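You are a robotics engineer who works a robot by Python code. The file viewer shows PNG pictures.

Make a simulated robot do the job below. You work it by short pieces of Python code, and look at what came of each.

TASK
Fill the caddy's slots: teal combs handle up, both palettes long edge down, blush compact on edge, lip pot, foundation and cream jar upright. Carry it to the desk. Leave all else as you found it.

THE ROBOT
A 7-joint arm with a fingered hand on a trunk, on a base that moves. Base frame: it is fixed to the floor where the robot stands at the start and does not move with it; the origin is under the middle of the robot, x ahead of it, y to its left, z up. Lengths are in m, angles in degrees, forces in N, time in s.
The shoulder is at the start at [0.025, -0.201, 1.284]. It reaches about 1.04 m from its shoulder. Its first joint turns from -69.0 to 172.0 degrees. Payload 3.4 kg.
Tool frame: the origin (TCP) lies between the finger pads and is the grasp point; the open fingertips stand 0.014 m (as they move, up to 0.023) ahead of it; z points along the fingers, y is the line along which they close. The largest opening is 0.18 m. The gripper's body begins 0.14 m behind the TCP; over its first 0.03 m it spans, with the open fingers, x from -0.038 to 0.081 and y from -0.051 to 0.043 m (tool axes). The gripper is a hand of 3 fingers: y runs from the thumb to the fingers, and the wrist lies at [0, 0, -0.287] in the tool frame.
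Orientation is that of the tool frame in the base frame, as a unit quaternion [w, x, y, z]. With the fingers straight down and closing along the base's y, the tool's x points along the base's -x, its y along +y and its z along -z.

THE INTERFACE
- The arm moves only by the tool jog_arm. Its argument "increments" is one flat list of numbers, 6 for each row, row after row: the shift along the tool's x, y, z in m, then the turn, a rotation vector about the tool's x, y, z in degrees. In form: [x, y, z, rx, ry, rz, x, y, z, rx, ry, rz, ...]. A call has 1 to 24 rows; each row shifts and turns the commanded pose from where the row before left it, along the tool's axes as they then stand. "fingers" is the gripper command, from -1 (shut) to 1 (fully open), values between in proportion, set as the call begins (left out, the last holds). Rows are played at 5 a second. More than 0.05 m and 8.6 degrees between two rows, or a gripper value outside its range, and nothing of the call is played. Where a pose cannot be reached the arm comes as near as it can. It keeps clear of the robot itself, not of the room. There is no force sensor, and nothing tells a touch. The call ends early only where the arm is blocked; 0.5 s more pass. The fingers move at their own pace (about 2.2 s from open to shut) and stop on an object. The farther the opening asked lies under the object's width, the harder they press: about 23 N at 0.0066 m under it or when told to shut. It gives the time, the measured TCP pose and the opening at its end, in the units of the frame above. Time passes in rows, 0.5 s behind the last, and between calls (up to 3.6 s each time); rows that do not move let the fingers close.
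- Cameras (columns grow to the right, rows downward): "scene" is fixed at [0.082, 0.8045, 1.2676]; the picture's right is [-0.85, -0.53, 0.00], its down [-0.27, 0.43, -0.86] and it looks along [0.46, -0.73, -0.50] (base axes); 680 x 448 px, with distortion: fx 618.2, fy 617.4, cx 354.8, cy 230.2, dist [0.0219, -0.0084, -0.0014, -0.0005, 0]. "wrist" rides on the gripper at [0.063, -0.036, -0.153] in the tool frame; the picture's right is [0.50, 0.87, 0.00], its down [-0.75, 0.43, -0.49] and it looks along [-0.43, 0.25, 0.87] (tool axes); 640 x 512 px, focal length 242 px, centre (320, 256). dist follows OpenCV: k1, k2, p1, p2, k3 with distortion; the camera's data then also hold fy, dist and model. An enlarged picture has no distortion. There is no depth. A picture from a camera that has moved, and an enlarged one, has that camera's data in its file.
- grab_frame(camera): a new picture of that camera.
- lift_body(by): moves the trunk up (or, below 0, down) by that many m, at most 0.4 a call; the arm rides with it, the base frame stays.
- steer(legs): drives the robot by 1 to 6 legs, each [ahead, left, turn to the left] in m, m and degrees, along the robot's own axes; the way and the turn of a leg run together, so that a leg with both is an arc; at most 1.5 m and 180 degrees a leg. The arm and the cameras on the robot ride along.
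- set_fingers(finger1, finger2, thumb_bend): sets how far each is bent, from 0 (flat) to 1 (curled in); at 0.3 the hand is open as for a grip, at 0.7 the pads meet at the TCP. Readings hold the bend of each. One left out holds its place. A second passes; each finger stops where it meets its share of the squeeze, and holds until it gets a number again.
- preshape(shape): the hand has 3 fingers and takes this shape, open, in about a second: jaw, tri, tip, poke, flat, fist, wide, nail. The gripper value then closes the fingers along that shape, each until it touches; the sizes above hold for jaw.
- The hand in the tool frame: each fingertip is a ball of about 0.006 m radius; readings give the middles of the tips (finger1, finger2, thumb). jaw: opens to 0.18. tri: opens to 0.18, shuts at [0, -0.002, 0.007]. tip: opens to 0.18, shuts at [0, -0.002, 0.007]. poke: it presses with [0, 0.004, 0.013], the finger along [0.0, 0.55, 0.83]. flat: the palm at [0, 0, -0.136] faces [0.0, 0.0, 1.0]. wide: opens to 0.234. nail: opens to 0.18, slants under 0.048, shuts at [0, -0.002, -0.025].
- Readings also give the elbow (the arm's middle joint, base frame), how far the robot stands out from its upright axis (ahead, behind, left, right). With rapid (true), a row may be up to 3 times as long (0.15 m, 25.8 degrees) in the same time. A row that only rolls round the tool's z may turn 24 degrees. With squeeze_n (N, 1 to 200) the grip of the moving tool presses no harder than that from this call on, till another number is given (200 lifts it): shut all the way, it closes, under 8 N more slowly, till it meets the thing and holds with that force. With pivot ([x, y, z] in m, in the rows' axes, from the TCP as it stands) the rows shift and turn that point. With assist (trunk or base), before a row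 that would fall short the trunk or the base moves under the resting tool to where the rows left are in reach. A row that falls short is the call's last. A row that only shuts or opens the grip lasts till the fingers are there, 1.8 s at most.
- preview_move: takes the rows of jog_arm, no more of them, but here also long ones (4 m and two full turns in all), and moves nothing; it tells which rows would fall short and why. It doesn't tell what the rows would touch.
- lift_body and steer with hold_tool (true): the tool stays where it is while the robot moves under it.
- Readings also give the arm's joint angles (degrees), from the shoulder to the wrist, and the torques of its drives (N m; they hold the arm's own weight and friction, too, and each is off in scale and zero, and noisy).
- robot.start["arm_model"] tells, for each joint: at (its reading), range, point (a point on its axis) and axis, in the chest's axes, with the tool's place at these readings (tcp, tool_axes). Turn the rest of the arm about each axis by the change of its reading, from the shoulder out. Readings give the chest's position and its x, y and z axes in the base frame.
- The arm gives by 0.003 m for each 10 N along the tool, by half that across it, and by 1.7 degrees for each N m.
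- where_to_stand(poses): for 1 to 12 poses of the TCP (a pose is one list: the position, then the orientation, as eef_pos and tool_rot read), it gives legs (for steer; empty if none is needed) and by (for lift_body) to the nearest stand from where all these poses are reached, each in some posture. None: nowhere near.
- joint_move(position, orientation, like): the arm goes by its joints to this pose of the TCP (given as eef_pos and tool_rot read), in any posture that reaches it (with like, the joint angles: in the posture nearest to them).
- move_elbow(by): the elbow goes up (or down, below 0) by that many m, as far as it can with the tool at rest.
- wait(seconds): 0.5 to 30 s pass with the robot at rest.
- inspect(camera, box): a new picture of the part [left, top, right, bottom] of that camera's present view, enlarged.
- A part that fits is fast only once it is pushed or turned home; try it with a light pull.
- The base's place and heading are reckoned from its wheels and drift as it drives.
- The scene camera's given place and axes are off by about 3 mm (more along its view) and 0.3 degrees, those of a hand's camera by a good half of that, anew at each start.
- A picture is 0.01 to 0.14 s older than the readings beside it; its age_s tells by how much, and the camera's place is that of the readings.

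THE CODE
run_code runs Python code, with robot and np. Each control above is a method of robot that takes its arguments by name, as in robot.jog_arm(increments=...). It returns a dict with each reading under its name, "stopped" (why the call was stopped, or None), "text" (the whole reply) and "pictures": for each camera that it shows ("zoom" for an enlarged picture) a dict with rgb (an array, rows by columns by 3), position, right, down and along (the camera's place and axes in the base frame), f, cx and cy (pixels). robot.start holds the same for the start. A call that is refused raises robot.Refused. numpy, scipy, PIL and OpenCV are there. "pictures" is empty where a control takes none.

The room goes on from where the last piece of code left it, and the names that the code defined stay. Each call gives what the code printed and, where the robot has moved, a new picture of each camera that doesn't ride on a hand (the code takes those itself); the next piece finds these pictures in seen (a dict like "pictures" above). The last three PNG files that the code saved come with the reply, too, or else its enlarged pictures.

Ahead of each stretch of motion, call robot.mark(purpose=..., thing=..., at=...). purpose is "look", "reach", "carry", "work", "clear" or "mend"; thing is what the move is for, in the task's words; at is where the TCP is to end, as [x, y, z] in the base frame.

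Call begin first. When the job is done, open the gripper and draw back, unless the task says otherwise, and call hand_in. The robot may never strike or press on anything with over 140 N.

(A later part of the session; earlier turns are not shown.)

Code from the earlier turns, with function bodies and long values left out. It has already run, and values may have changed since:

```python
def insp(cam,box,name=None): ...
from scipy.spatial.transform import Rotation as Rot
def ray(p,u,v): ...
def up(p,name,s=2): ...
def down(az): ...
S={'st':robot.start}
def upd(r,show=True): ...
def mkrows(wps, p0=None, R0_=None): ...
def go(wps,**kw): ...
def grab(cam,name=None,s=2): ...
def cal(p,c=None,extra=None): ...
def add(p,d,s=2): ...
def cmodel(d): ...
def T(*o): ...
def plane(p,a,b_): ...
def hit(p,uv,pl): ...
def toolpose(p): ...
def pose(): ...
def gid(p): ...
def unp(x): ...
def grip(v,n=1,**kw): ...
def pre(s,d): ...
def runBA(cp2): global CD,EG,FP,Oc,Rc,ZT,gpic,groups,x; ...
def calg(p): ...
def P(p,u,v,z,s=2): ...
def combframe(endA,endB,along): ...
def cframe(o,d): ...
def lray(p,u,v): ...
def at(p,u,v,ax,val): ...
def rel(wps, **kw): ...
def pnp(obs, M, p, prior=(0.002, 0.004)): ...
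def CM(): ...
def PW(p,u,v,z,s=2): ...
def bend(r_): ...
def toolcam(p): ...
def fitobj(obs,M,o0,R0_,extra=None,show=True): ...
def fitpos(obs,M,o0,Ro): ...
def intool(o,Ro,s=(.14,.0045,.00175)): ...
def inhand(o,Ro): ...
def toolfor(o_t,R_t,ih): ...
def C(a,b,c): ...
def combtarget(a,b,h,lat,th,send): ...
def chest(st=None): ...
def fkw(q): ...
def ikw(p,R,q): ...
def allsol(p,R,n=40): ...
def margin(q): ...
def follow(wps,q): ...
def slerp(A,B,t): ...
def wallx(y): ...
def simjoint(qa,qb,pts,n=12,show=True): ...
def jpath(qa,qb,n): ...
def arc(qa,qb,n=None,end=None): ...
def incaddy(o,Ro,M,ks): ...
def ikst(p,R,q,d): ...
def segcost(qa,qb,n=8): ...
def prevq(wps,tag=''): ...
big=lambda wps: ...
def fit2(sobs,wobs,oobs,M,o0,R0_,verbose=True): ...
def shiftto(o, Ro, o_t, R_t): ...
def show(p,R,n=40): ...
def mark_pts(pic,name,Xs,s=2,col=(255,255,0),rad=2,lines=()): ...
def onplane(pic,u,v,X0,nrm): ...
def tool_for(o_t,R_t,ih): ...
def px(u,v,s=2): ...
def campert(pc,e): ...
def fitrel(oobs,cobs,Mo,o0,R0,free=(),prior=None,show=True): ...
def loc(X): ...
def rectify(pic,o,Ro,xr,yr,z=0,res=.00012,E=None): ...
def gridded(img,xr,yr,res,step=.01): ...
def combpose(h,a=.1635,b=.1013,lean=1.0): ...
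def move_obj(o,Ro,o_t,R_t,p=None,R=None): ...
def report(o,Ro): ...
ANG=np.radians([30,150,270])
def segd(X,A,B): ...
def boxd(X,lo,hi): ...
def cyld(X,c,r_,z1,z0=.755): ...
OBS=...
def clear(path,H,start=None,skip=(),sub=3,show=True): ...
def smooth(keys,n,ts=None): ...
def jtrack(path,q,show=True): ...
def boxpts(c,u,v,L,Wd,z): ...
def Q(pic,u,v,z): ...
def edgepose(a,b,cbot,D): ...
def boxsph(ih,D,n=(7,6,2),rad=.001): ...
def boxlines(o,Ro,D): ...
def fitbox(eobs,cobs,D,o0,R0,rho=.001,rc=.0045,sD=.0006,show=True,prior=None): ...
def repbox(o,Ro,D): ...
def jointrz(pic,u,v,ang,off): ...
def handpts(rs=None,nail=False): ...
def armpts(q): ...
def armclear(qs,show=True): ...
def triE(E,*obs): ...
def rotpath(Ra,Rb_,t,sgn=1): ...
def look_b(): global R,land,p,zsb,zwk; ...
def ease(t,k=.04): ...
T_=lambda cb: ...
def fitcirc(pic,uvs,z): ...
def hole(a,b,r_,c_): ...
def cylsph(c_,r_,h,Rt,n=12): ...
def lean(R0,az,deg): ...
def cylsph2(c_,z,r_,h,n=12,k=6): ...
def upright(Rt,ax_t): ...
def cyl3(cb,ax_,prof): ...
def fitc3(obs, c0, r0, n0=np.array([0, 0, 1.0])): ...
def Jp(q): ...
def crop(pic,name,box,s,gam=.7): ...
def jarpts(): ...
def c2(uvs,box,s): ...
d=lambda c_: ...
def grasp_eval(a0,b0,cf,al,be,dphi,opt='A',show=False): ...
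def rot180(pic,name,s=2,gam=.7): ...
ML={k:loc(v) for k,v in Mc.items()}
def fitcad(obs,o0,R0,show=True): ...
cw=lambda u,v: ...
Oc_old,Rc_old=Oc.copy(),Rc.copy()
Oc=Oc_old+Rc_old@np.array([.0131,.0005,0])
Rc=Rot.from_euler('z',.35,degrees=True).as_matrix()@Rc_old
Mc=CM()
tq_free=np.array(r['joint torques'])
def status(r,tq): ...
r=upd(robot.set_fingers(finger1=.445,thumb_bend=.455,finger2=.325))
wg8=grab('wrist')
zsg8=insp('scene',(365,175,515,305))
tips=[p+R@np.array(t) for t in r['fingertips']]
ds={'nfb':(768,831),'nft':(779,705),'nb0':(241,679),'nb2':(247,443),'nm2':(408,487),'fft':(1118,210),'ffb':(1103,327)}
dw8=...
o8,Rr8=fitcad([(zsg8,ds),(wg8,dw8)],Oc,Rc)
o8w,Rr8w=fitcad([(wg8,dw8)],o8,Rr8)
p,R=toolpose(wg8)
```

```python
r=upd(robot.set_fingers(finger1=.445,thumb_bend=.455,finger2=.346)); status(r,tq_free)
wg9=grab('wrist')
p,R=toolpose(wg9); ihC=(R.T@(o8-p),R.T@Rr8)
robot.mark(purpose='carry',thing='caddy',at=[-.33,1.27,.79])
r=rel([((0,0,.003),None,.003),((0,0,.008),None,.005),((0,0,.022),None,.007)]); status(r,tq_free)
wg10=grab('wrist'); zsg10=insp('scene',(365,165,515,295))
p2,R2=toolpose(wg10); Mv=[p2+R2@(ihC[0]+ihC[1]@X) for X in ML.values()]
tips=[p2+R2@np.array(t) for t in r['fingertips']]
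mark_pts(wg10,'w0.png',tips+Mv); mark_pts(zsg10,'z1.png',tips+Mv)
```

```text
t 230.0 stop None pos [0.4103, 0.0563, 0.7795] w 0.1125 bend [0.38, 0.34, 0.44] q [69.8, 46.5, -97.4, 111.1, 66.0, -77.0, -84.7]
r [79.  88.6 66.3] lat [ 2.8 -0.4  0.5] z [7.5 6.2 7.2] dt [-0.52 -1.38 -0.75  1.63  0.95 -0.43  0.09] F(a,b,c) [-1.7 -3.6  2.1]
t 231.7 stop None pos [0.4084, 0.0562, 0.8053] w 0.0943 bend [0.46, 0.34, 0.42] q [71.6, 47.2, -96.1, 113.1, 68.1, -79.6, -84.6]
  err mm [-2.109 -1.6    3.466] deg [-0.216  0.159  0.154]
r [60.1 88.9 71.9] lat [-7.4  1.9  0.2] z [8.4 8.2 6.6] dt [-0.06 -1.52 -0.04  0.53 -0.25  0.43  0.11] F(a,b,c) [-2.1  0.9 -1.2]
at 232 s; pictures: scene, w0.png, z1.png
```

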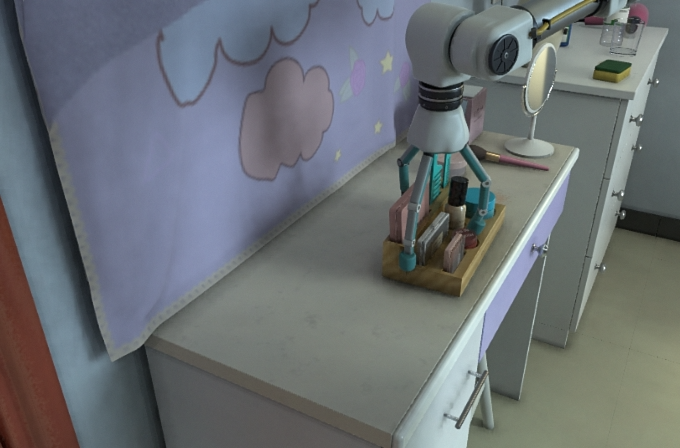

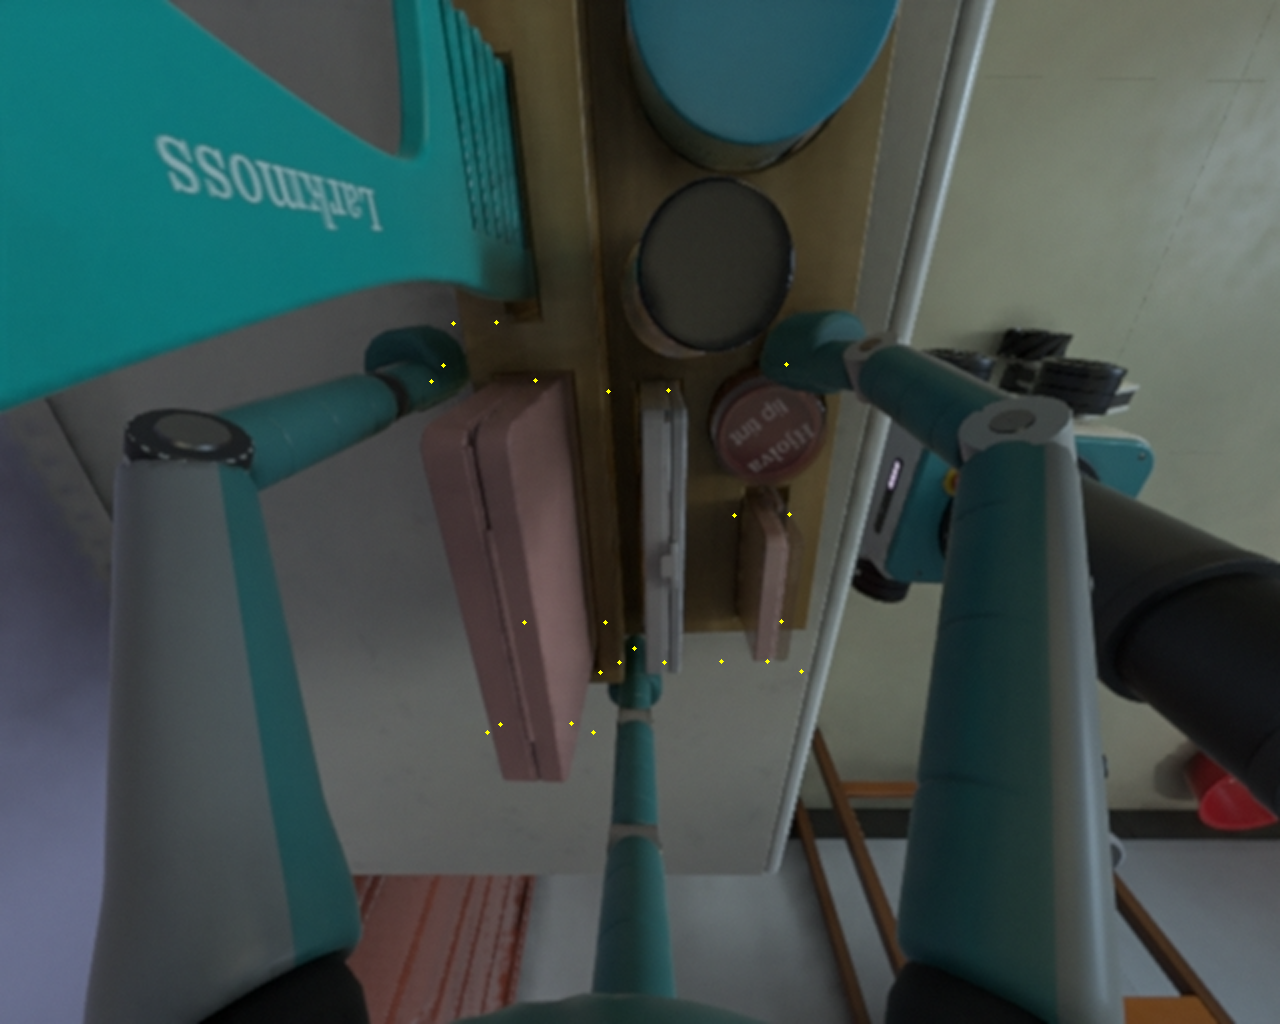

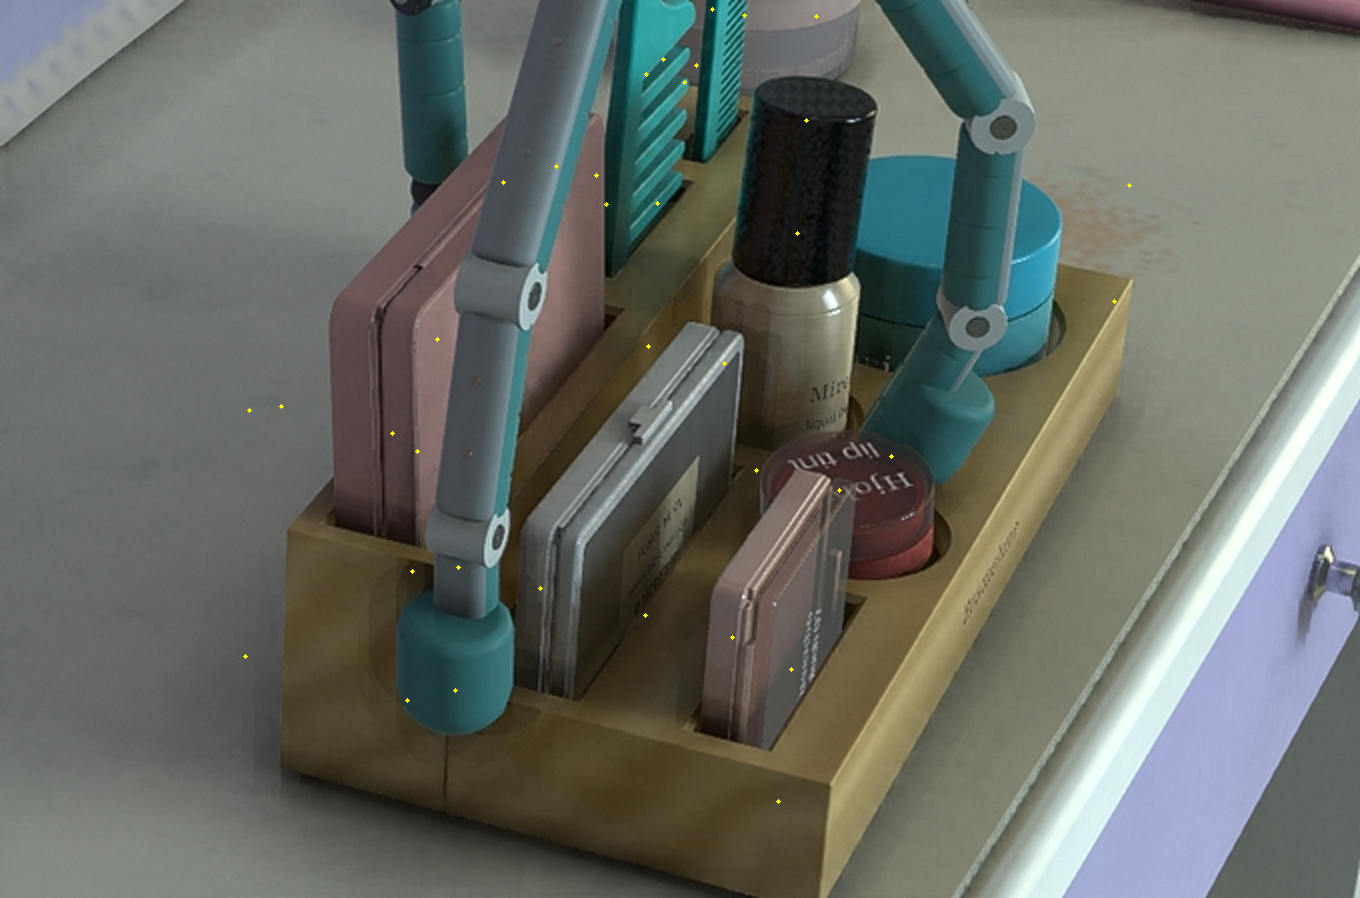

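```python
zsg11=insp('scene',(365,180,515,310)); wg11=grab('wrist'); up(zsg11,'z1.png',2); crop(wg11,'w0.png',(130,0,480,400),3,.6)
zl=insp('scene',(440,222,480,262),'z0.png')
```

```text
at 232 s; pictures: z1.png, w0.png, z0.png
```

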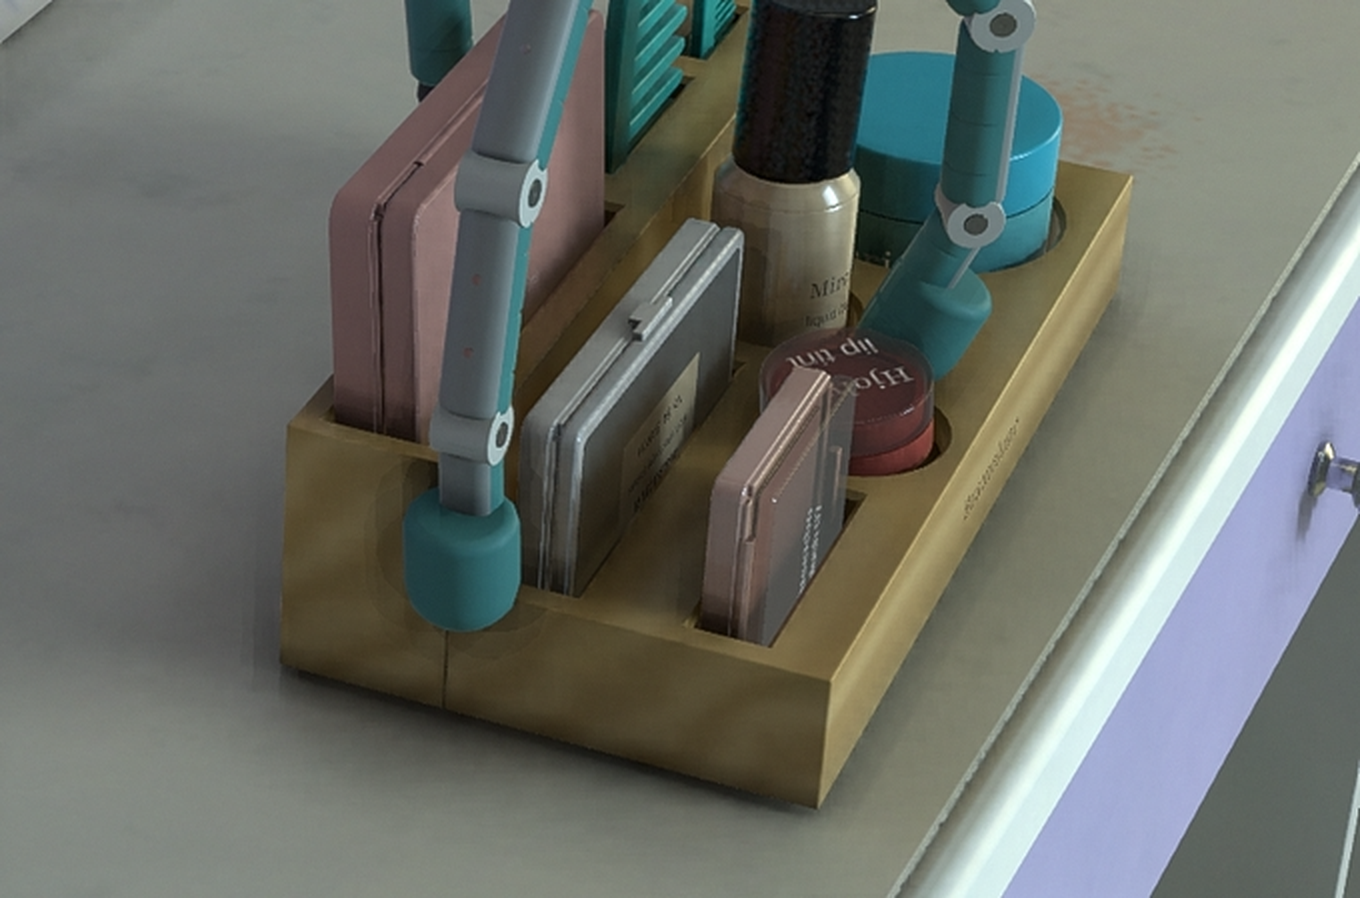

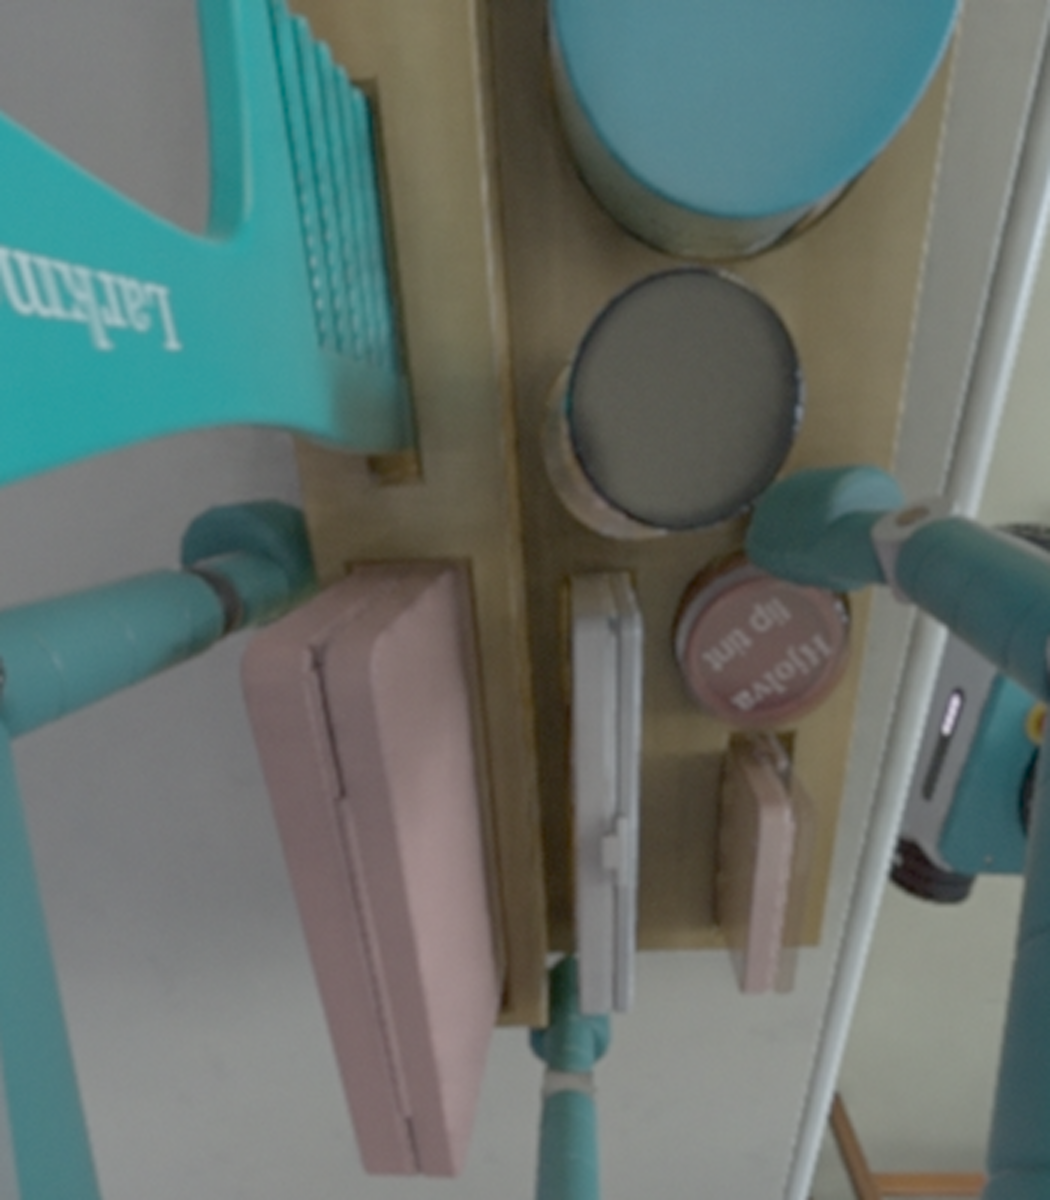

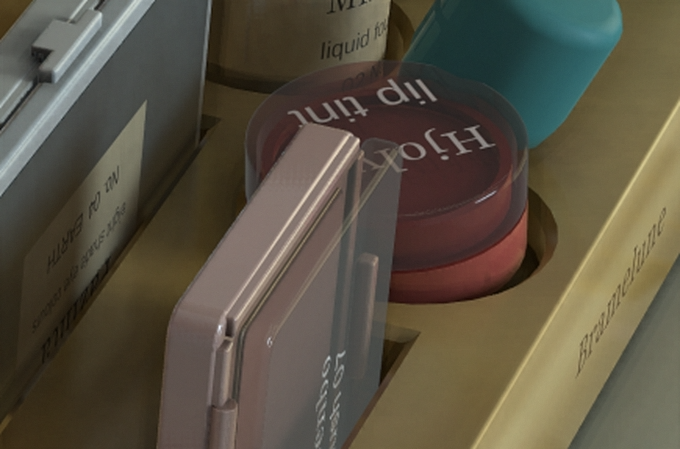

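```python
ds={'nfb':(818,809),'nft':(832,682),'nb0':(280,663),'nb2':(288,425),'nm0':(443,707),'fft':(1134,177),'ffb':(1118,291)}
dw11={'nft':cw(819,946),'nm1':cw(548,953),'nm2':cw(546,1025),'sh_ff':cw(796,731),'sh_fb':cw(727,733),'lo_ff':cw(637,570),'lo_fb':cw(566,573),'bk_ff':cw(472,559),'bk_fb':cw(345,561),'c1_nf':cw(425,482),'c1_nb':cw(372,484),'c1_ff':cw(378,79)}
o11,Rr11=fitcad([(zsg11,ds),(wg11,dw11)],Oc,Rc)
print('rot',np.degrees(Rot.from_matrix(Rc.T@Rr11).as_rotvec()),'shift',Rc.T@(o11-Oc)*1000)
p,R=toolpose(wg11)
print([np.round(Rr11.T@(p+R@np.array(t)-o11)*1000,1) for t in S['st']['fingertips']])
print(robot.start.keys()); print(robot.start['text'][:1500])
```

```text
nfb [-0.2  0.2] nft [-0.2 -0.2] nb0 [0.1 0.2] nb2 [-0.1 -0.3] nm0 [0.2 0.3] fft [0. 0.] ffb [ 0.1 -0.2] nft [0.3 0.2] nm1 [0.  0.3] nm2 [-0.2  0.2] sh_ff [ 0.4 -0.2] sh_fb [-0.5 -0.2] lo_ff [ 0.1 -0.4] lo_fb [-1.6 -0.5] bk_ff [ 0.5 -0.5] bk_fb [-0. -0.] c1_nf [0.3 0.6] c1_nb [0.4 0.6] c1_ff [ 0.3 -0.2] 
rot [0.04  0.044 2.464] shift [  0.306 -15.631   0.782]
[array([118.2,  24. ,  39.6]), array([-4.9, 78.5, 33.8]), array([122.1, 134. ,  41.1])]
dict_keys(['stopped', 'text', 't', 'eef_pos', 'tool_rot', 'gripper_width', 'shape', 'bend', 'fingertips', 'joint angles', 'joint torques', 'elbow', 'trunk travel left (down, up)', 'robot x, y, heading', 'stands out', 'chest position', 'chest axes', 'pictures', 'arm_model'])
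t: 0.0
eef_pos: [0.1861, 0.3111, 0.8668]
tool_rot: [-0.001, 0.0, 1.0, 0.0]
gripper_width: 0.1799
shape: jaw
bend: [0.3, 0.3, 0.3]
fingertips: [[0.0834, 0.0481, 0.007], [-0.0829, 0.048, 0.0072], [-0.0001, -0.0952, 0.0073]]
joint angles: [61.2, -23.6, -90.1, 85.0, -118.6, 99.1, -163.7]
joint torques: [14.34, -8.83, 8.76, 3.99, 0.88, 0.01, 0.04]
elbow: [0.3223, -0.0151, 1.1169]
trunk travel left (down, up): [-0.39, 0.152]
robot x, y, heading: [0.0003, 0.0004, 0.1]
stands out: [0.404, 0.256, 0.373, 0.278]
chest position: [0.0078, 0.0014, 1.2843]
chest axes: [[0.9998, 0.0, -0.0203], [0.0, 1.0, -0.0002], [0.0203, 0.0002, 0.9998]]
at 232 s; pictures: none, as the robot has not moved
```

```python
robot.mark(purpose='mend',thing='caddy',at=[.375,.01,.785])
r=upd(robot.preshape(shape='wide')); print(r['fingertips'])
wg12=grab('wrist','w0.png'); zsg12=insp('scene',(345,90,525,305)); up(zsg12,'z1.png',2)
zl=insp('scene',(440,222,480,262),'z0.png')
```

```text
t 232.8 stop None pos [0.4085, 0.0567, 0.8037] w 0.2337 bend [0.11, 0.11, 0.31] q [71.5, 47.1, -96.2, 113.0, 67.9, -79.4, -84.4]
[[0.107, 0.0617, -0.0094], [-0.1068, 0.0617, -0.01], [0.0002, -0.1252, -0.0082]]
at 233 s; pictures: scene, w0.png, z1.png, z0.png
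```

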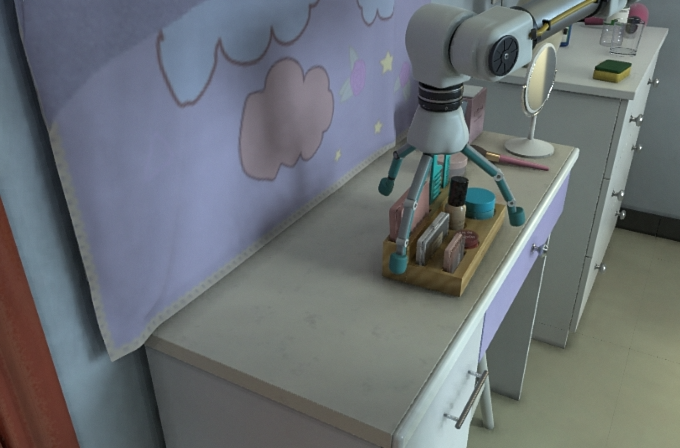

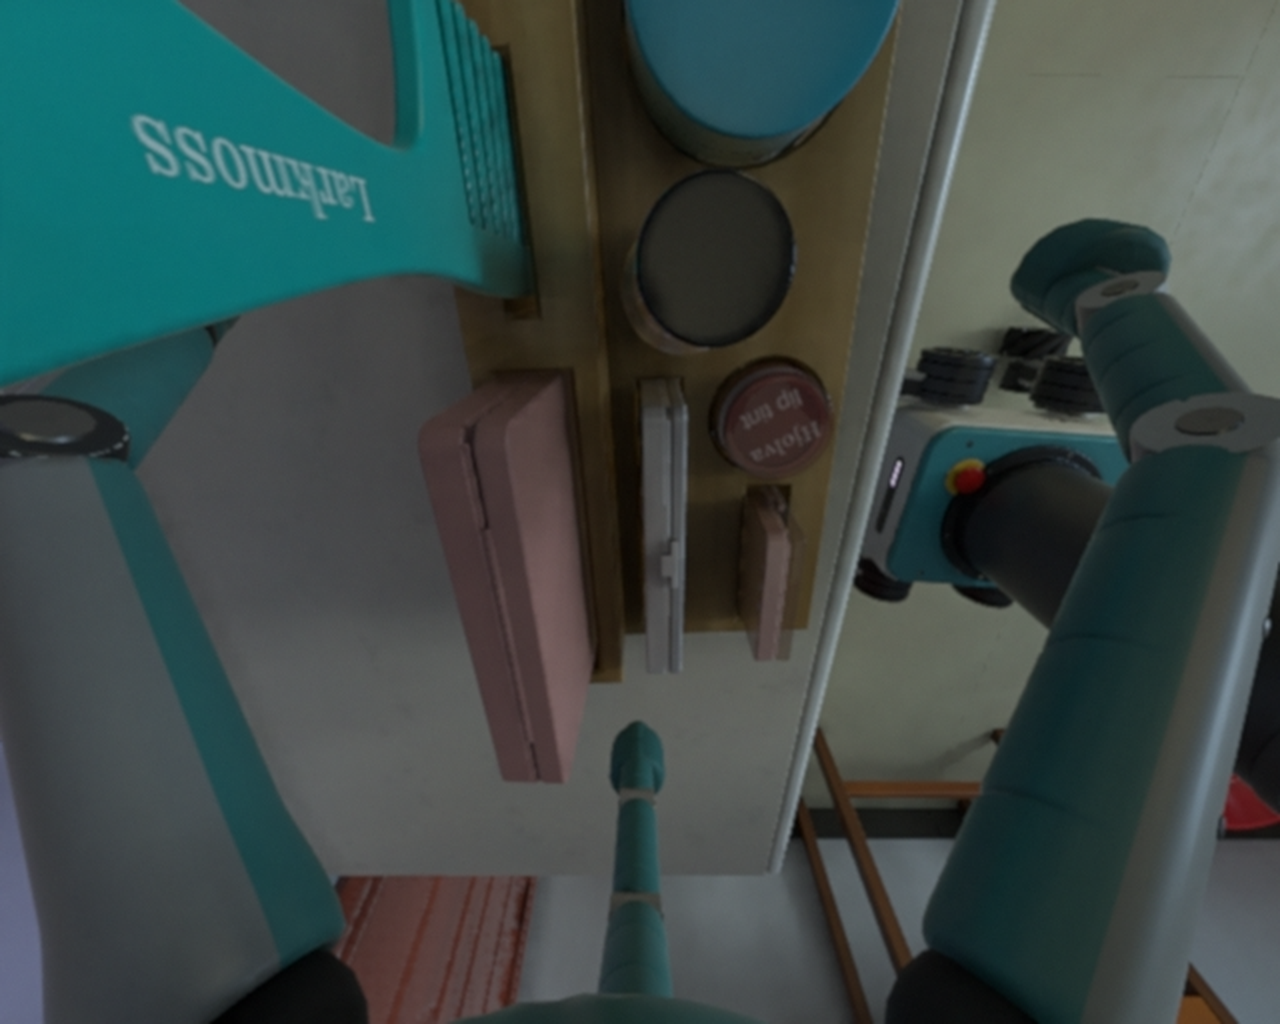

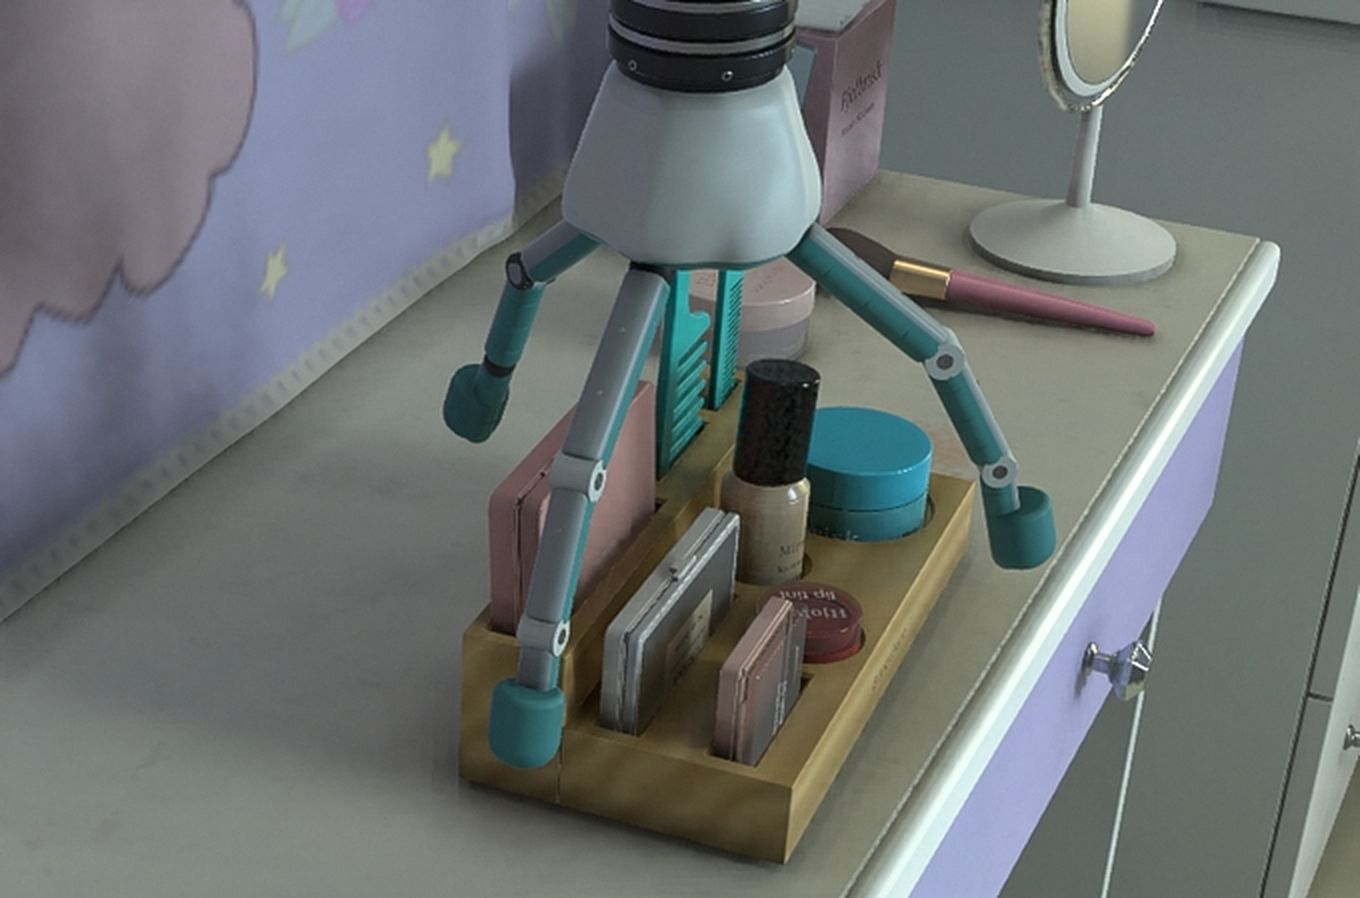

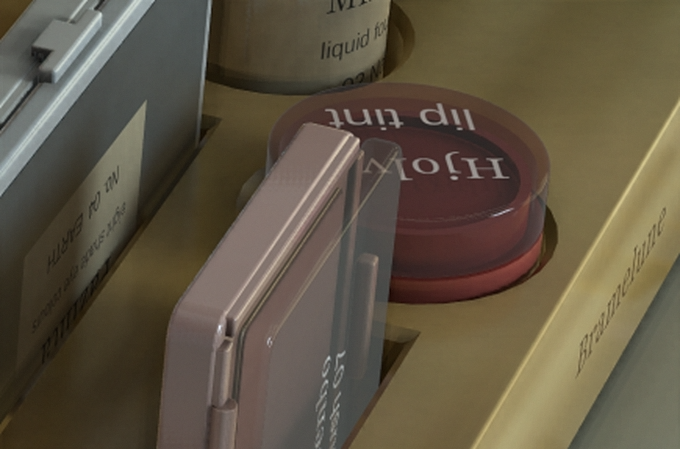

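```python
yaw=np.degrees(np.arctan2(Rr11[1,1],Rr11[0,1])); print('yaw',yaw,o11)
Rc=Rot.from_euler('z',yaw-3.47,degrees=True).as_matrix()@Rc_old; Oc=np.r_[o11[:2],Oc_old[2]]; Mc=CM()
cF=C(.1415,.0575,0)[:2]; cCap=C(.1455,.056,0)[:2]
def onb(pic,u,v,b):
    pc=cal(pic); d=np.array(ray(pc,*px(u,v))); d=d if d.ndim==1 else d[1]
    n=Rc[:,1]; t=(b-(pc['position']-Oc)@n)/(d@n); return loc(pc['position']+t*d)
print('cam',loc(cal(wg12)['position'])*1000)
for uv in [(520,293),(490,293),(440,277),(400,274),(340,285),(260,310),(150,343),(5,385),(410,148),(370,138),(300,105),(230,55),(170,3)]:
    print(uv,[np.round(onb(wg12,*uv,b)*1000).astype(int).tolist() for b in (.097,.101)])
for uv in [(420,440),(425,422),(470,400),(505,425),(502,780),(563,780)]: print('pink',uv,np.round(loc(Q(wg12,*uv,Oc[2]+.107))*1000,1))
zc=insp('scene',(410,60,490,215)); 
Lc=[[C(.14,.101,c_) for c_ in (.06,.215)],[C(.19,.101,c_) for c_ in (.06,.215)],[C(.22,.101,c_) for c_ in (.06,.22)]]
mark_pts(zc,'z0.png',list(Mc.values()),lines=Lc)
```

```text
yaw 6.281253310698658 [0.327 0.131 0.758]
cam [147.288  69.981 200.892]
(520, 293) [[143, 97, 82], [143, 101, 64]]
(490, 293) [[144, 97, 106], [144, 101, 91]]
(440, 277) [[147, 97, 128], [147, 101, 117]]
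(400, 274) [[148, 97, 140], [148, 101, 131]]
(340, 285) [[147, 97, 153], [147, 101, 146]]
(260, 310) [[146, 97, 164], [145, 101, 158]]
(150, 343) [[145, 97, 173], [144, 101, 169]]
(5, 385) [[144, 97, 180], [143, 101, 177]]
(410, 148) [[161, 97, 129], [163, 101, 119]]
(370, 138) [[160, 97, 140], [162, 101, 131]]
(300, 105) [[160, 97, 151], [162, 101, 144]]
(230, 55) [[161, 97, 158], [163, 101, 152]]
(170, 3) [[162, 97, 162], [164, 101, 156]]
pink (420, 440) [118.  115.5 107. ]
pink (425, 422) [121.7 113.6 107. ]
pink (470, 400) [125.7 103.8 107. ]
pink (505, 425) [120.5  97.8 107. ]
pink (502, 780) [ 11.4 116.6 107. ]
pink (563, 780) [ 10.7  98.2 107. ]
at 233 s; pictures: z0.png
```

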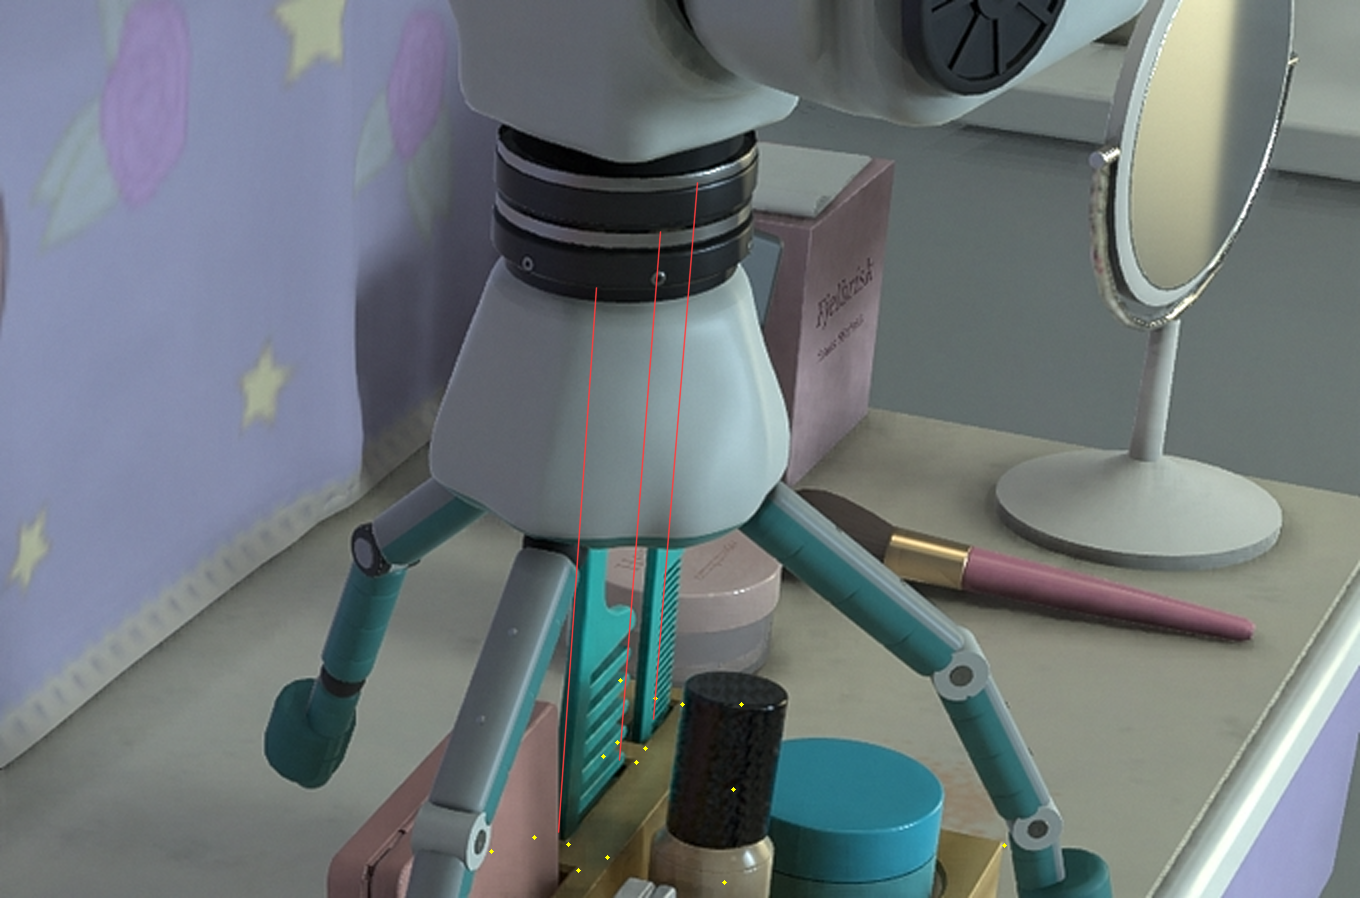

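```python
OBS['pink']=lambda X:boxd(X,[.012,.0975,.05],[.1185,.1125,.105])-.004
OBS['wide']=lambda X:np.minimum(np.minimum(boxd(X,[.141,.097,.05],[.19,.105,.12]),boxd(X,[.145,.097,.12],[.165,.106,.16])),boxd(X,[.138,.096,.165],[.178,.108,.217]))
OBS['tail']=lambda X:np.minimum(boxd(X,[.202,.098,.05],[.235,.105,.13]),boxd(X,[.2,.098,.13],[.216,.108,.222]))
OBS['cream']=lambda X:cyld(X,C(.2037,.0396,0)[:2],.03,Oc[2]+.061)
OBS['lip']=lambda X:cyld(X,C(.0969,.0257,0)[:2],.02,Oc[2]+.045)
def handpts2(rs):
    out=[]
    for a,r_ in zip(ANG,rs):
        e=np.array([np.cos(a),np.sin(a),0]); z=np.array([0,0,1.]); t_=max(0,(r_-.096)/.028)
        J_=[(.033,-.14),(np.interp(r_,[.006,.04,.066,.096,.124],[.057,.068,.079,.081,.093]),-.082-.012*t_),(min(.0245+.8*r_,.1013)+.018*t_,-.03-.016*t_),(r_,.007-.016*t_)]
        for (A,B),rad in zip(zip(J_[:-1],J_[1:]),(.009,.008,.0065)):
            for t in np.linspace(0,1,8):
                rr,zz=np.array(A)*(1-t)+np.array(B)*t; out.append([*(rr*e+zz*z),rad])
        out.append([*(.033*e-.152*z),.018])
    for zz,rad in ((-.16,.038),(-.2,.036),(-.24,.04),(-.287,.07)): out.append([0,0,zz,rad])
    out.append([.068,-.039,-.16,.018]); out.append([.045,-.026,-.165,.008])
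    return np.array(out)
RG=down(180+yaw); pG=C(.128,.042,.018+.007)
p,R=pose(); print(loc(p)*1000)
pm=loc(p)
keys=[(p,R),(C(pm[0]+.012,pm[1]-.018,pm[2]+.002),slerp(R,RG,.35)),(C(.12,.041,.044),slerp(R,RG,.8)),(C(.128,.041,.034),RG),(pG,RG)]
pD=smooth(keys,6,np.array([0,1.7,3.6,5,6])/6)
clear(pD,handpts2([.124]*3))
for rs_ in ([.095,.095,.0825],[.087,.087,.087],[.082,.082,.08]): clear([(pG,RG)],handpts2(rs_),start=(pG,RG))
qs=jtrack(pD,np.array(S['st']['joint angles'])); armclear(qs)
print([ (round(np.linalg.norm(r_[:3]),3),round(np.linalg.norm(r_[3:]),1)) for r_ in mkrows(pD)])
H=handpts2([.124]*3); mark_pts(zsg12,'z0.png',list(p+H[:,:3]@R.T))
```

```text
[83.217 73.128 46.248]
{'front': (14, 5, 23), 'back': (33, 0, 46), 'tail': (-1, 5, 79), 'wide': (3, 3, 53), 'table': (30, 5, 23), 'pink': (14, 5, 56), 'navy': (32, 1, 44), 'blush': (11, 2, 46), 'lip': (56, 0, 23), 'found': (36, 5, 75), 'cream': (27, 5, 14)}
{'front': (-1, 0, 23), 'back': (-1, 0, 73), 'tail': (-1, 0, 79), 'wide': (5, 0, 55), 'table': (14, 0, 23), 'pink': (1, 0, 57), 'navy': (51, 0, 73), 'blush': (14, 0, 38), 'lip': (33, 0, 48), 'found': (31, 0, 53), 'cream': (9, 0, 23)}
{'front': (-5, 0, 23), 'back': (3, 0, 73), 'tail': (-1, 0, 79), 'wide': (5, 0, 55), 'table': (14, 0, 23), 'pink': (1, 0, 57), 'navy': (51, 0, 37), 'blush': (12, 0, 46), 'lip': (25, 0, 48), 'found': (32, 0, 53), 'cream': (5, 0, 23)}
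{'front': (-6, 0, 22), 'back': (-4, 0, 73), 'tail': (-1, 0, 79), 'wide': (5, 0, 55), 'table': (14, 0, 23), 'pink': (1, 0, 57), 'navy': (48, 0, 73), 'blush': (10, 0, 46), 'lip': (20, 0, 48), 'found': (31, 0, 53), 'cream': (2, 0, 23)}
[0.398 0.049 0.806] [ 72.  49. -97. 115.  68. -78. -91.] 0 dq 7
[0.39  0.039 0.806] [ 72.  51. -98. 117.  68. -77. -98.] 0 dq 8
[0.383 0.023 0.804] [  72.   54.  -99.  118.   68.  -75. -108.] 0 dq 9
[0.381 0.013 0.8  ] [  72.   55.  -99.  118.   68.  -74. -116.] 0 dq 8
[0.382 0.008 0.792] [  72.   56. -100.  117.   68.  -73. -121.] 0 dq 5
[0.383 0.009 0.783] [  71.   55. -100.  116.   67.  -72. -121.] 0 dq 1
arm {'tail': (71, 5, 11), 'wide': (53, 5, 11)}
[(np.float64(0.013), np.float64(6.5)), (np.float64(0.013), np.float64(7.1)), (np.float64(0.017), np.float64(8.2)), (np.float64(0.011), np.float64(6.6)), (np.float64(0.009), np.float64(4.0)), (np.float64(0.009), np.float64(0.0))]
at 233 s; pictures: z0.png
```

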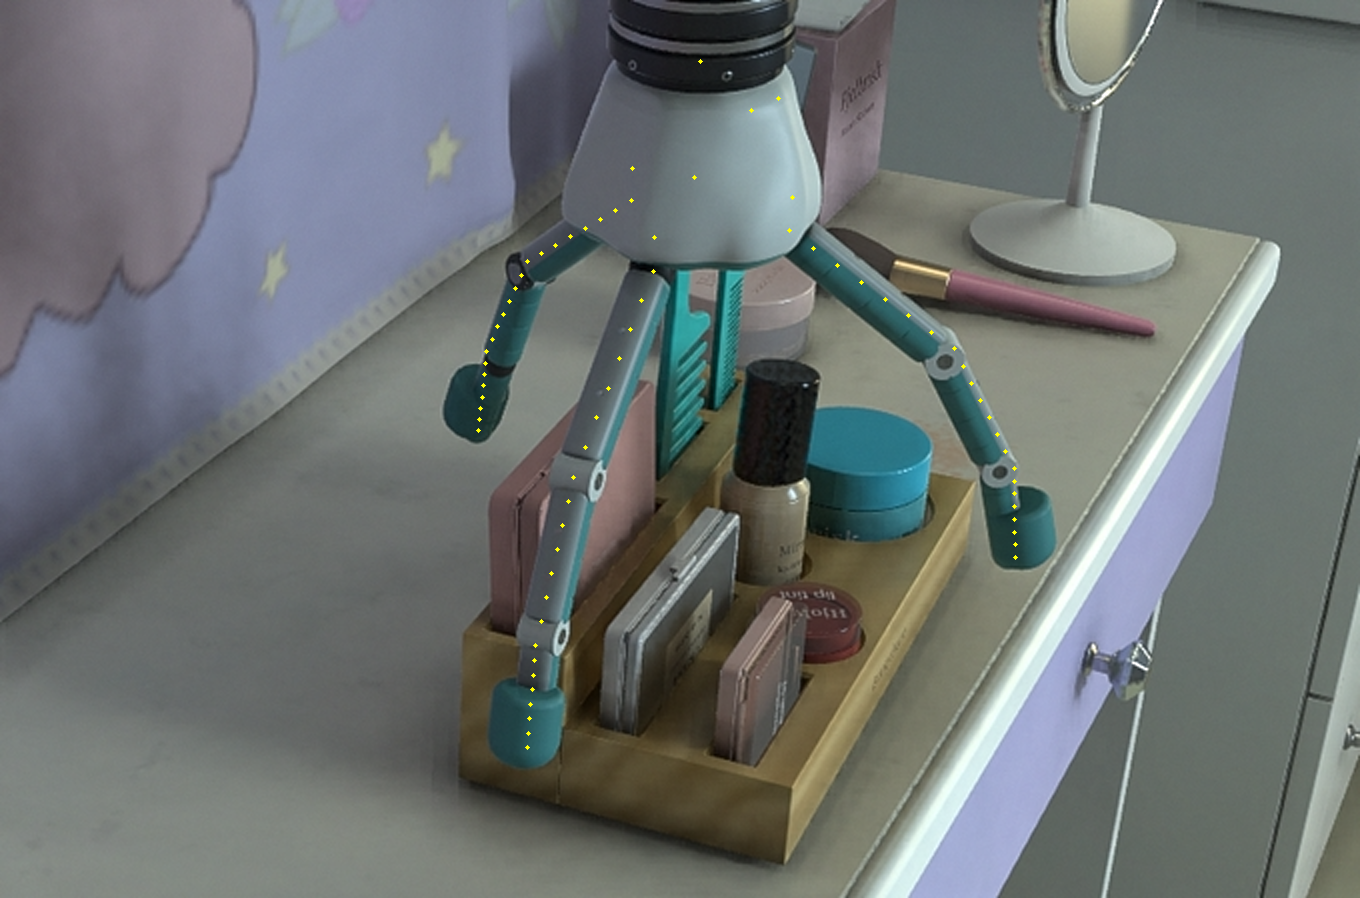

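```python
RG=down(180+yaw-1.5); pG=C(.127,.041,.018+.007)
keys=[(p,R),(C(pm[0]+.010,pm[1]-.019,pm[2]+.002),slerp(R,RG,.35)),(C(.119,.039,.044),slerp(R,RG,.8)),(C(.127,.040,.034),RG),(pG,RG)]
pD=smooth(keys,6,np.array([0,1.7,3.6,5,6])/6)
clear(pD,handpts2([.124]*3))
r=go(pD); tq_free=np.array(r['joint torques'])
wg13=grab('wrist'); zsg13=insp('scene',(345,90,525,305))
p,R=pose(); tips=[p+R@np.array(t) for t in r['fingertips']]; print(loc(p)*1000,[np.round(loc(t)*1000,1) for t in tips])
mark_pts(wg13,'w0.png',tips+list(Mc.values())); mark_pts(zsg13,'z1.png',tips+list(Mc.values()))
```

```text
{'front': (12, 5, 48), 'back': (34, 5, 64), 'tail': (2, 5, 79), 'wide': (2, 3, 53), 'table': (30, 5, 23), 'pink': (14, 5, 56), 'navy': (34, 1, 44), 'blush': (12, 2, 46), 'lip': (56, 0, 23), 'found': (36, 5, 75), 'cream': (29, 5, 14)}
t 234.7 stop None pos [0.3819, 0.0101, 0.7818] w 0.2328 bend [0.1, 0.11, 0.31] q [71.5, 55.4, -100.7, 116.4, 66.9, -71.9, -118.6]
  err mm [-1.341  0.722  0.285] deg [ 0.149 -0.047 -0.185]
[126.135  39.746  25.285] [array([231.8, -25.1,  35.1]), array([ 17.6, -18.8,  35.5]), array([129.9, 164.6,  34.1])]
at 235 s; pictures: scene, w0.png, z1.png
```

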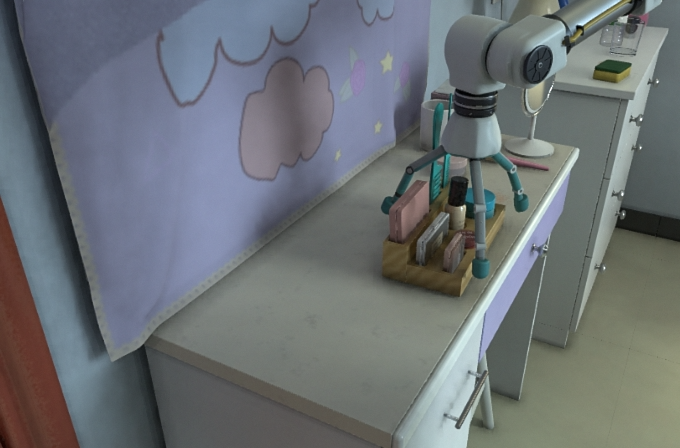

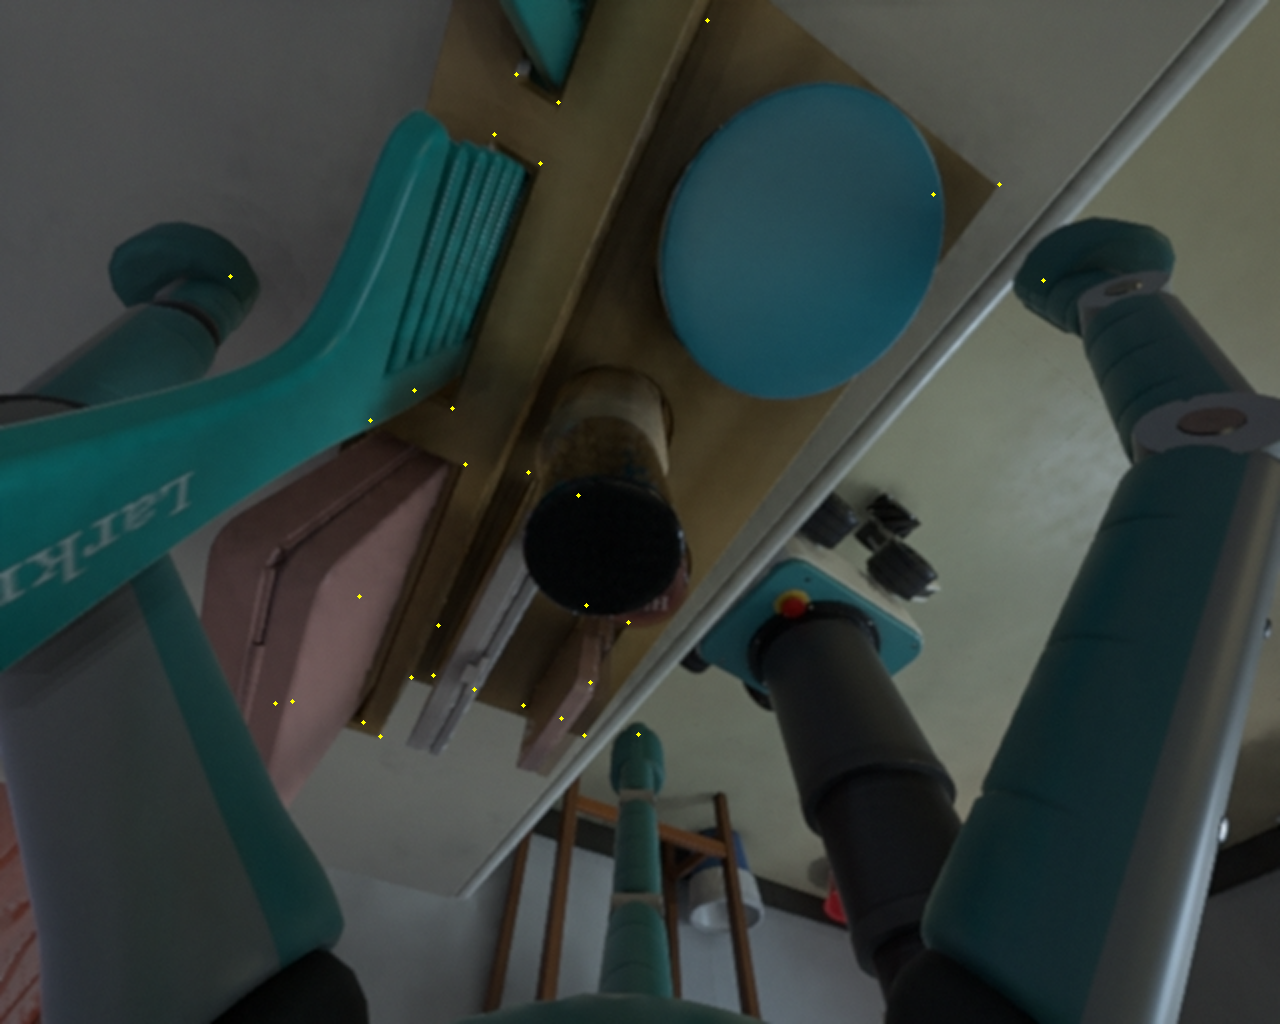

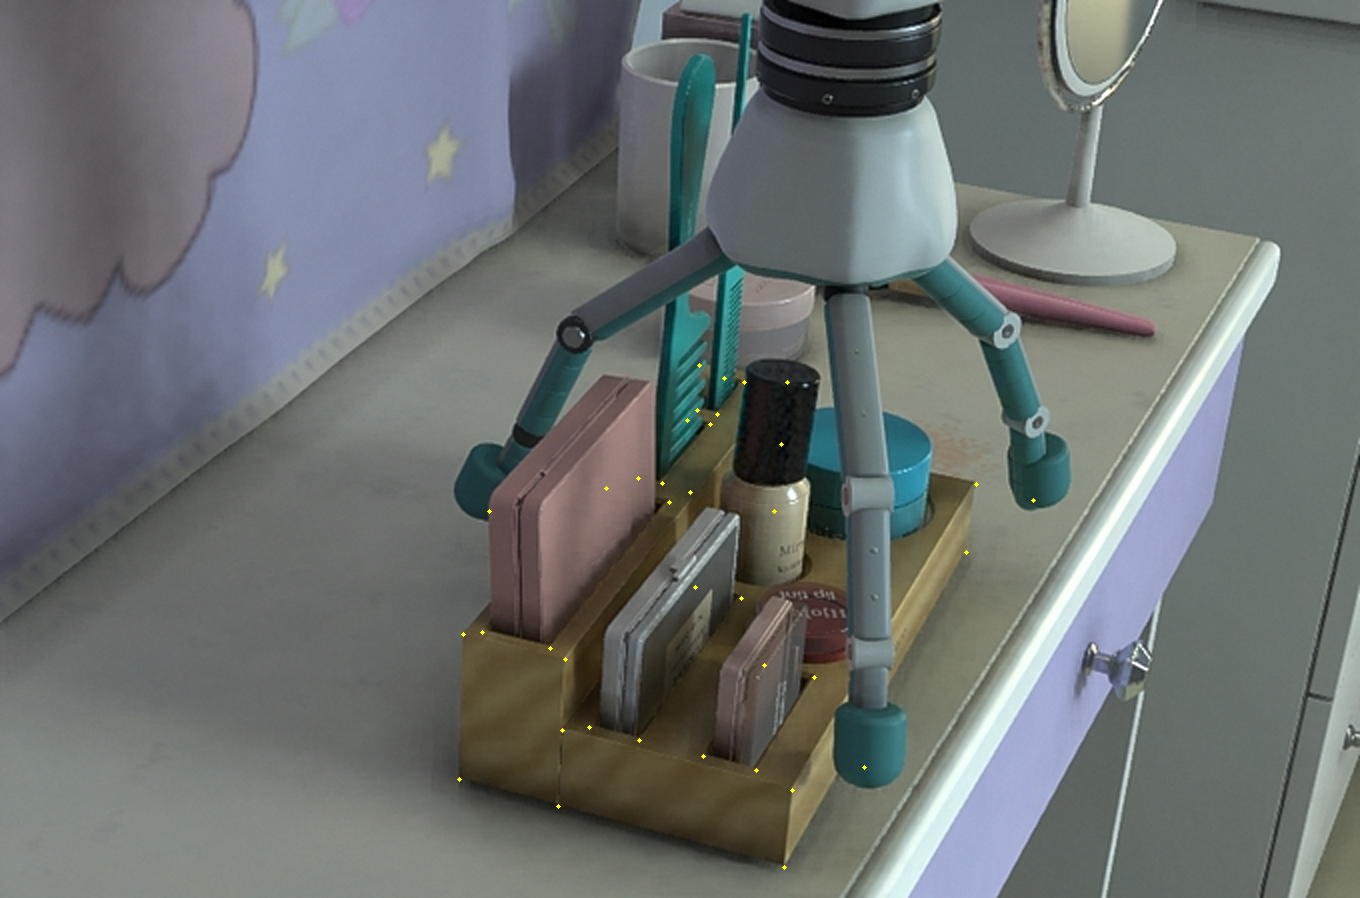

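```python
r=grip(.25,n=3); status(r,tq_free)
wg14=grab('wrist'); zsg14=insp('scene',(345,90,525,305))
p,R=pose(); tips=[p+R@np.array(t) for t in r['fingertips']]; print(loc(p)*1000,[np.round(loc(t)*1000,1) for t in tips])
mark_pts(wg14,'w0.png',tips+list(Mc.values())); mark_pts(zsg14,'z1.png',tips+list(Mc.values()))
```

```text
t 236.8 stop None pos [0.3797, 0.0107, 0.7837] w 0.1542 bend [0.42, 0.41, 0.36] q [71.9, 54.9, -100.5, 115.6, 68.6, -72.7, -119.5]
  tips [[0.0551, 0.0417, 0.0111], [-0.0562, 0.0442, 0.011], [-0.0002, -0.0843, 0.0077]]
r [69.1 71.5 84.3] lat [  8.6 -10.2  -0.2] z [11.1 11.   7.7] dt [ 0.92  0.49 -0.14 -0.71 -0.33  0.19  0.  ] F(a,b,c) [ 1.   1.2 -0.2]
[125.859  39.594  25.855] [array([179.9,  -3.6,  15.7]), array([68.6, -3.4, 15.7]), array([127.7, 123.7,  16.5])]
at 237 s; pictures: scene, w0.png, z1.png
```

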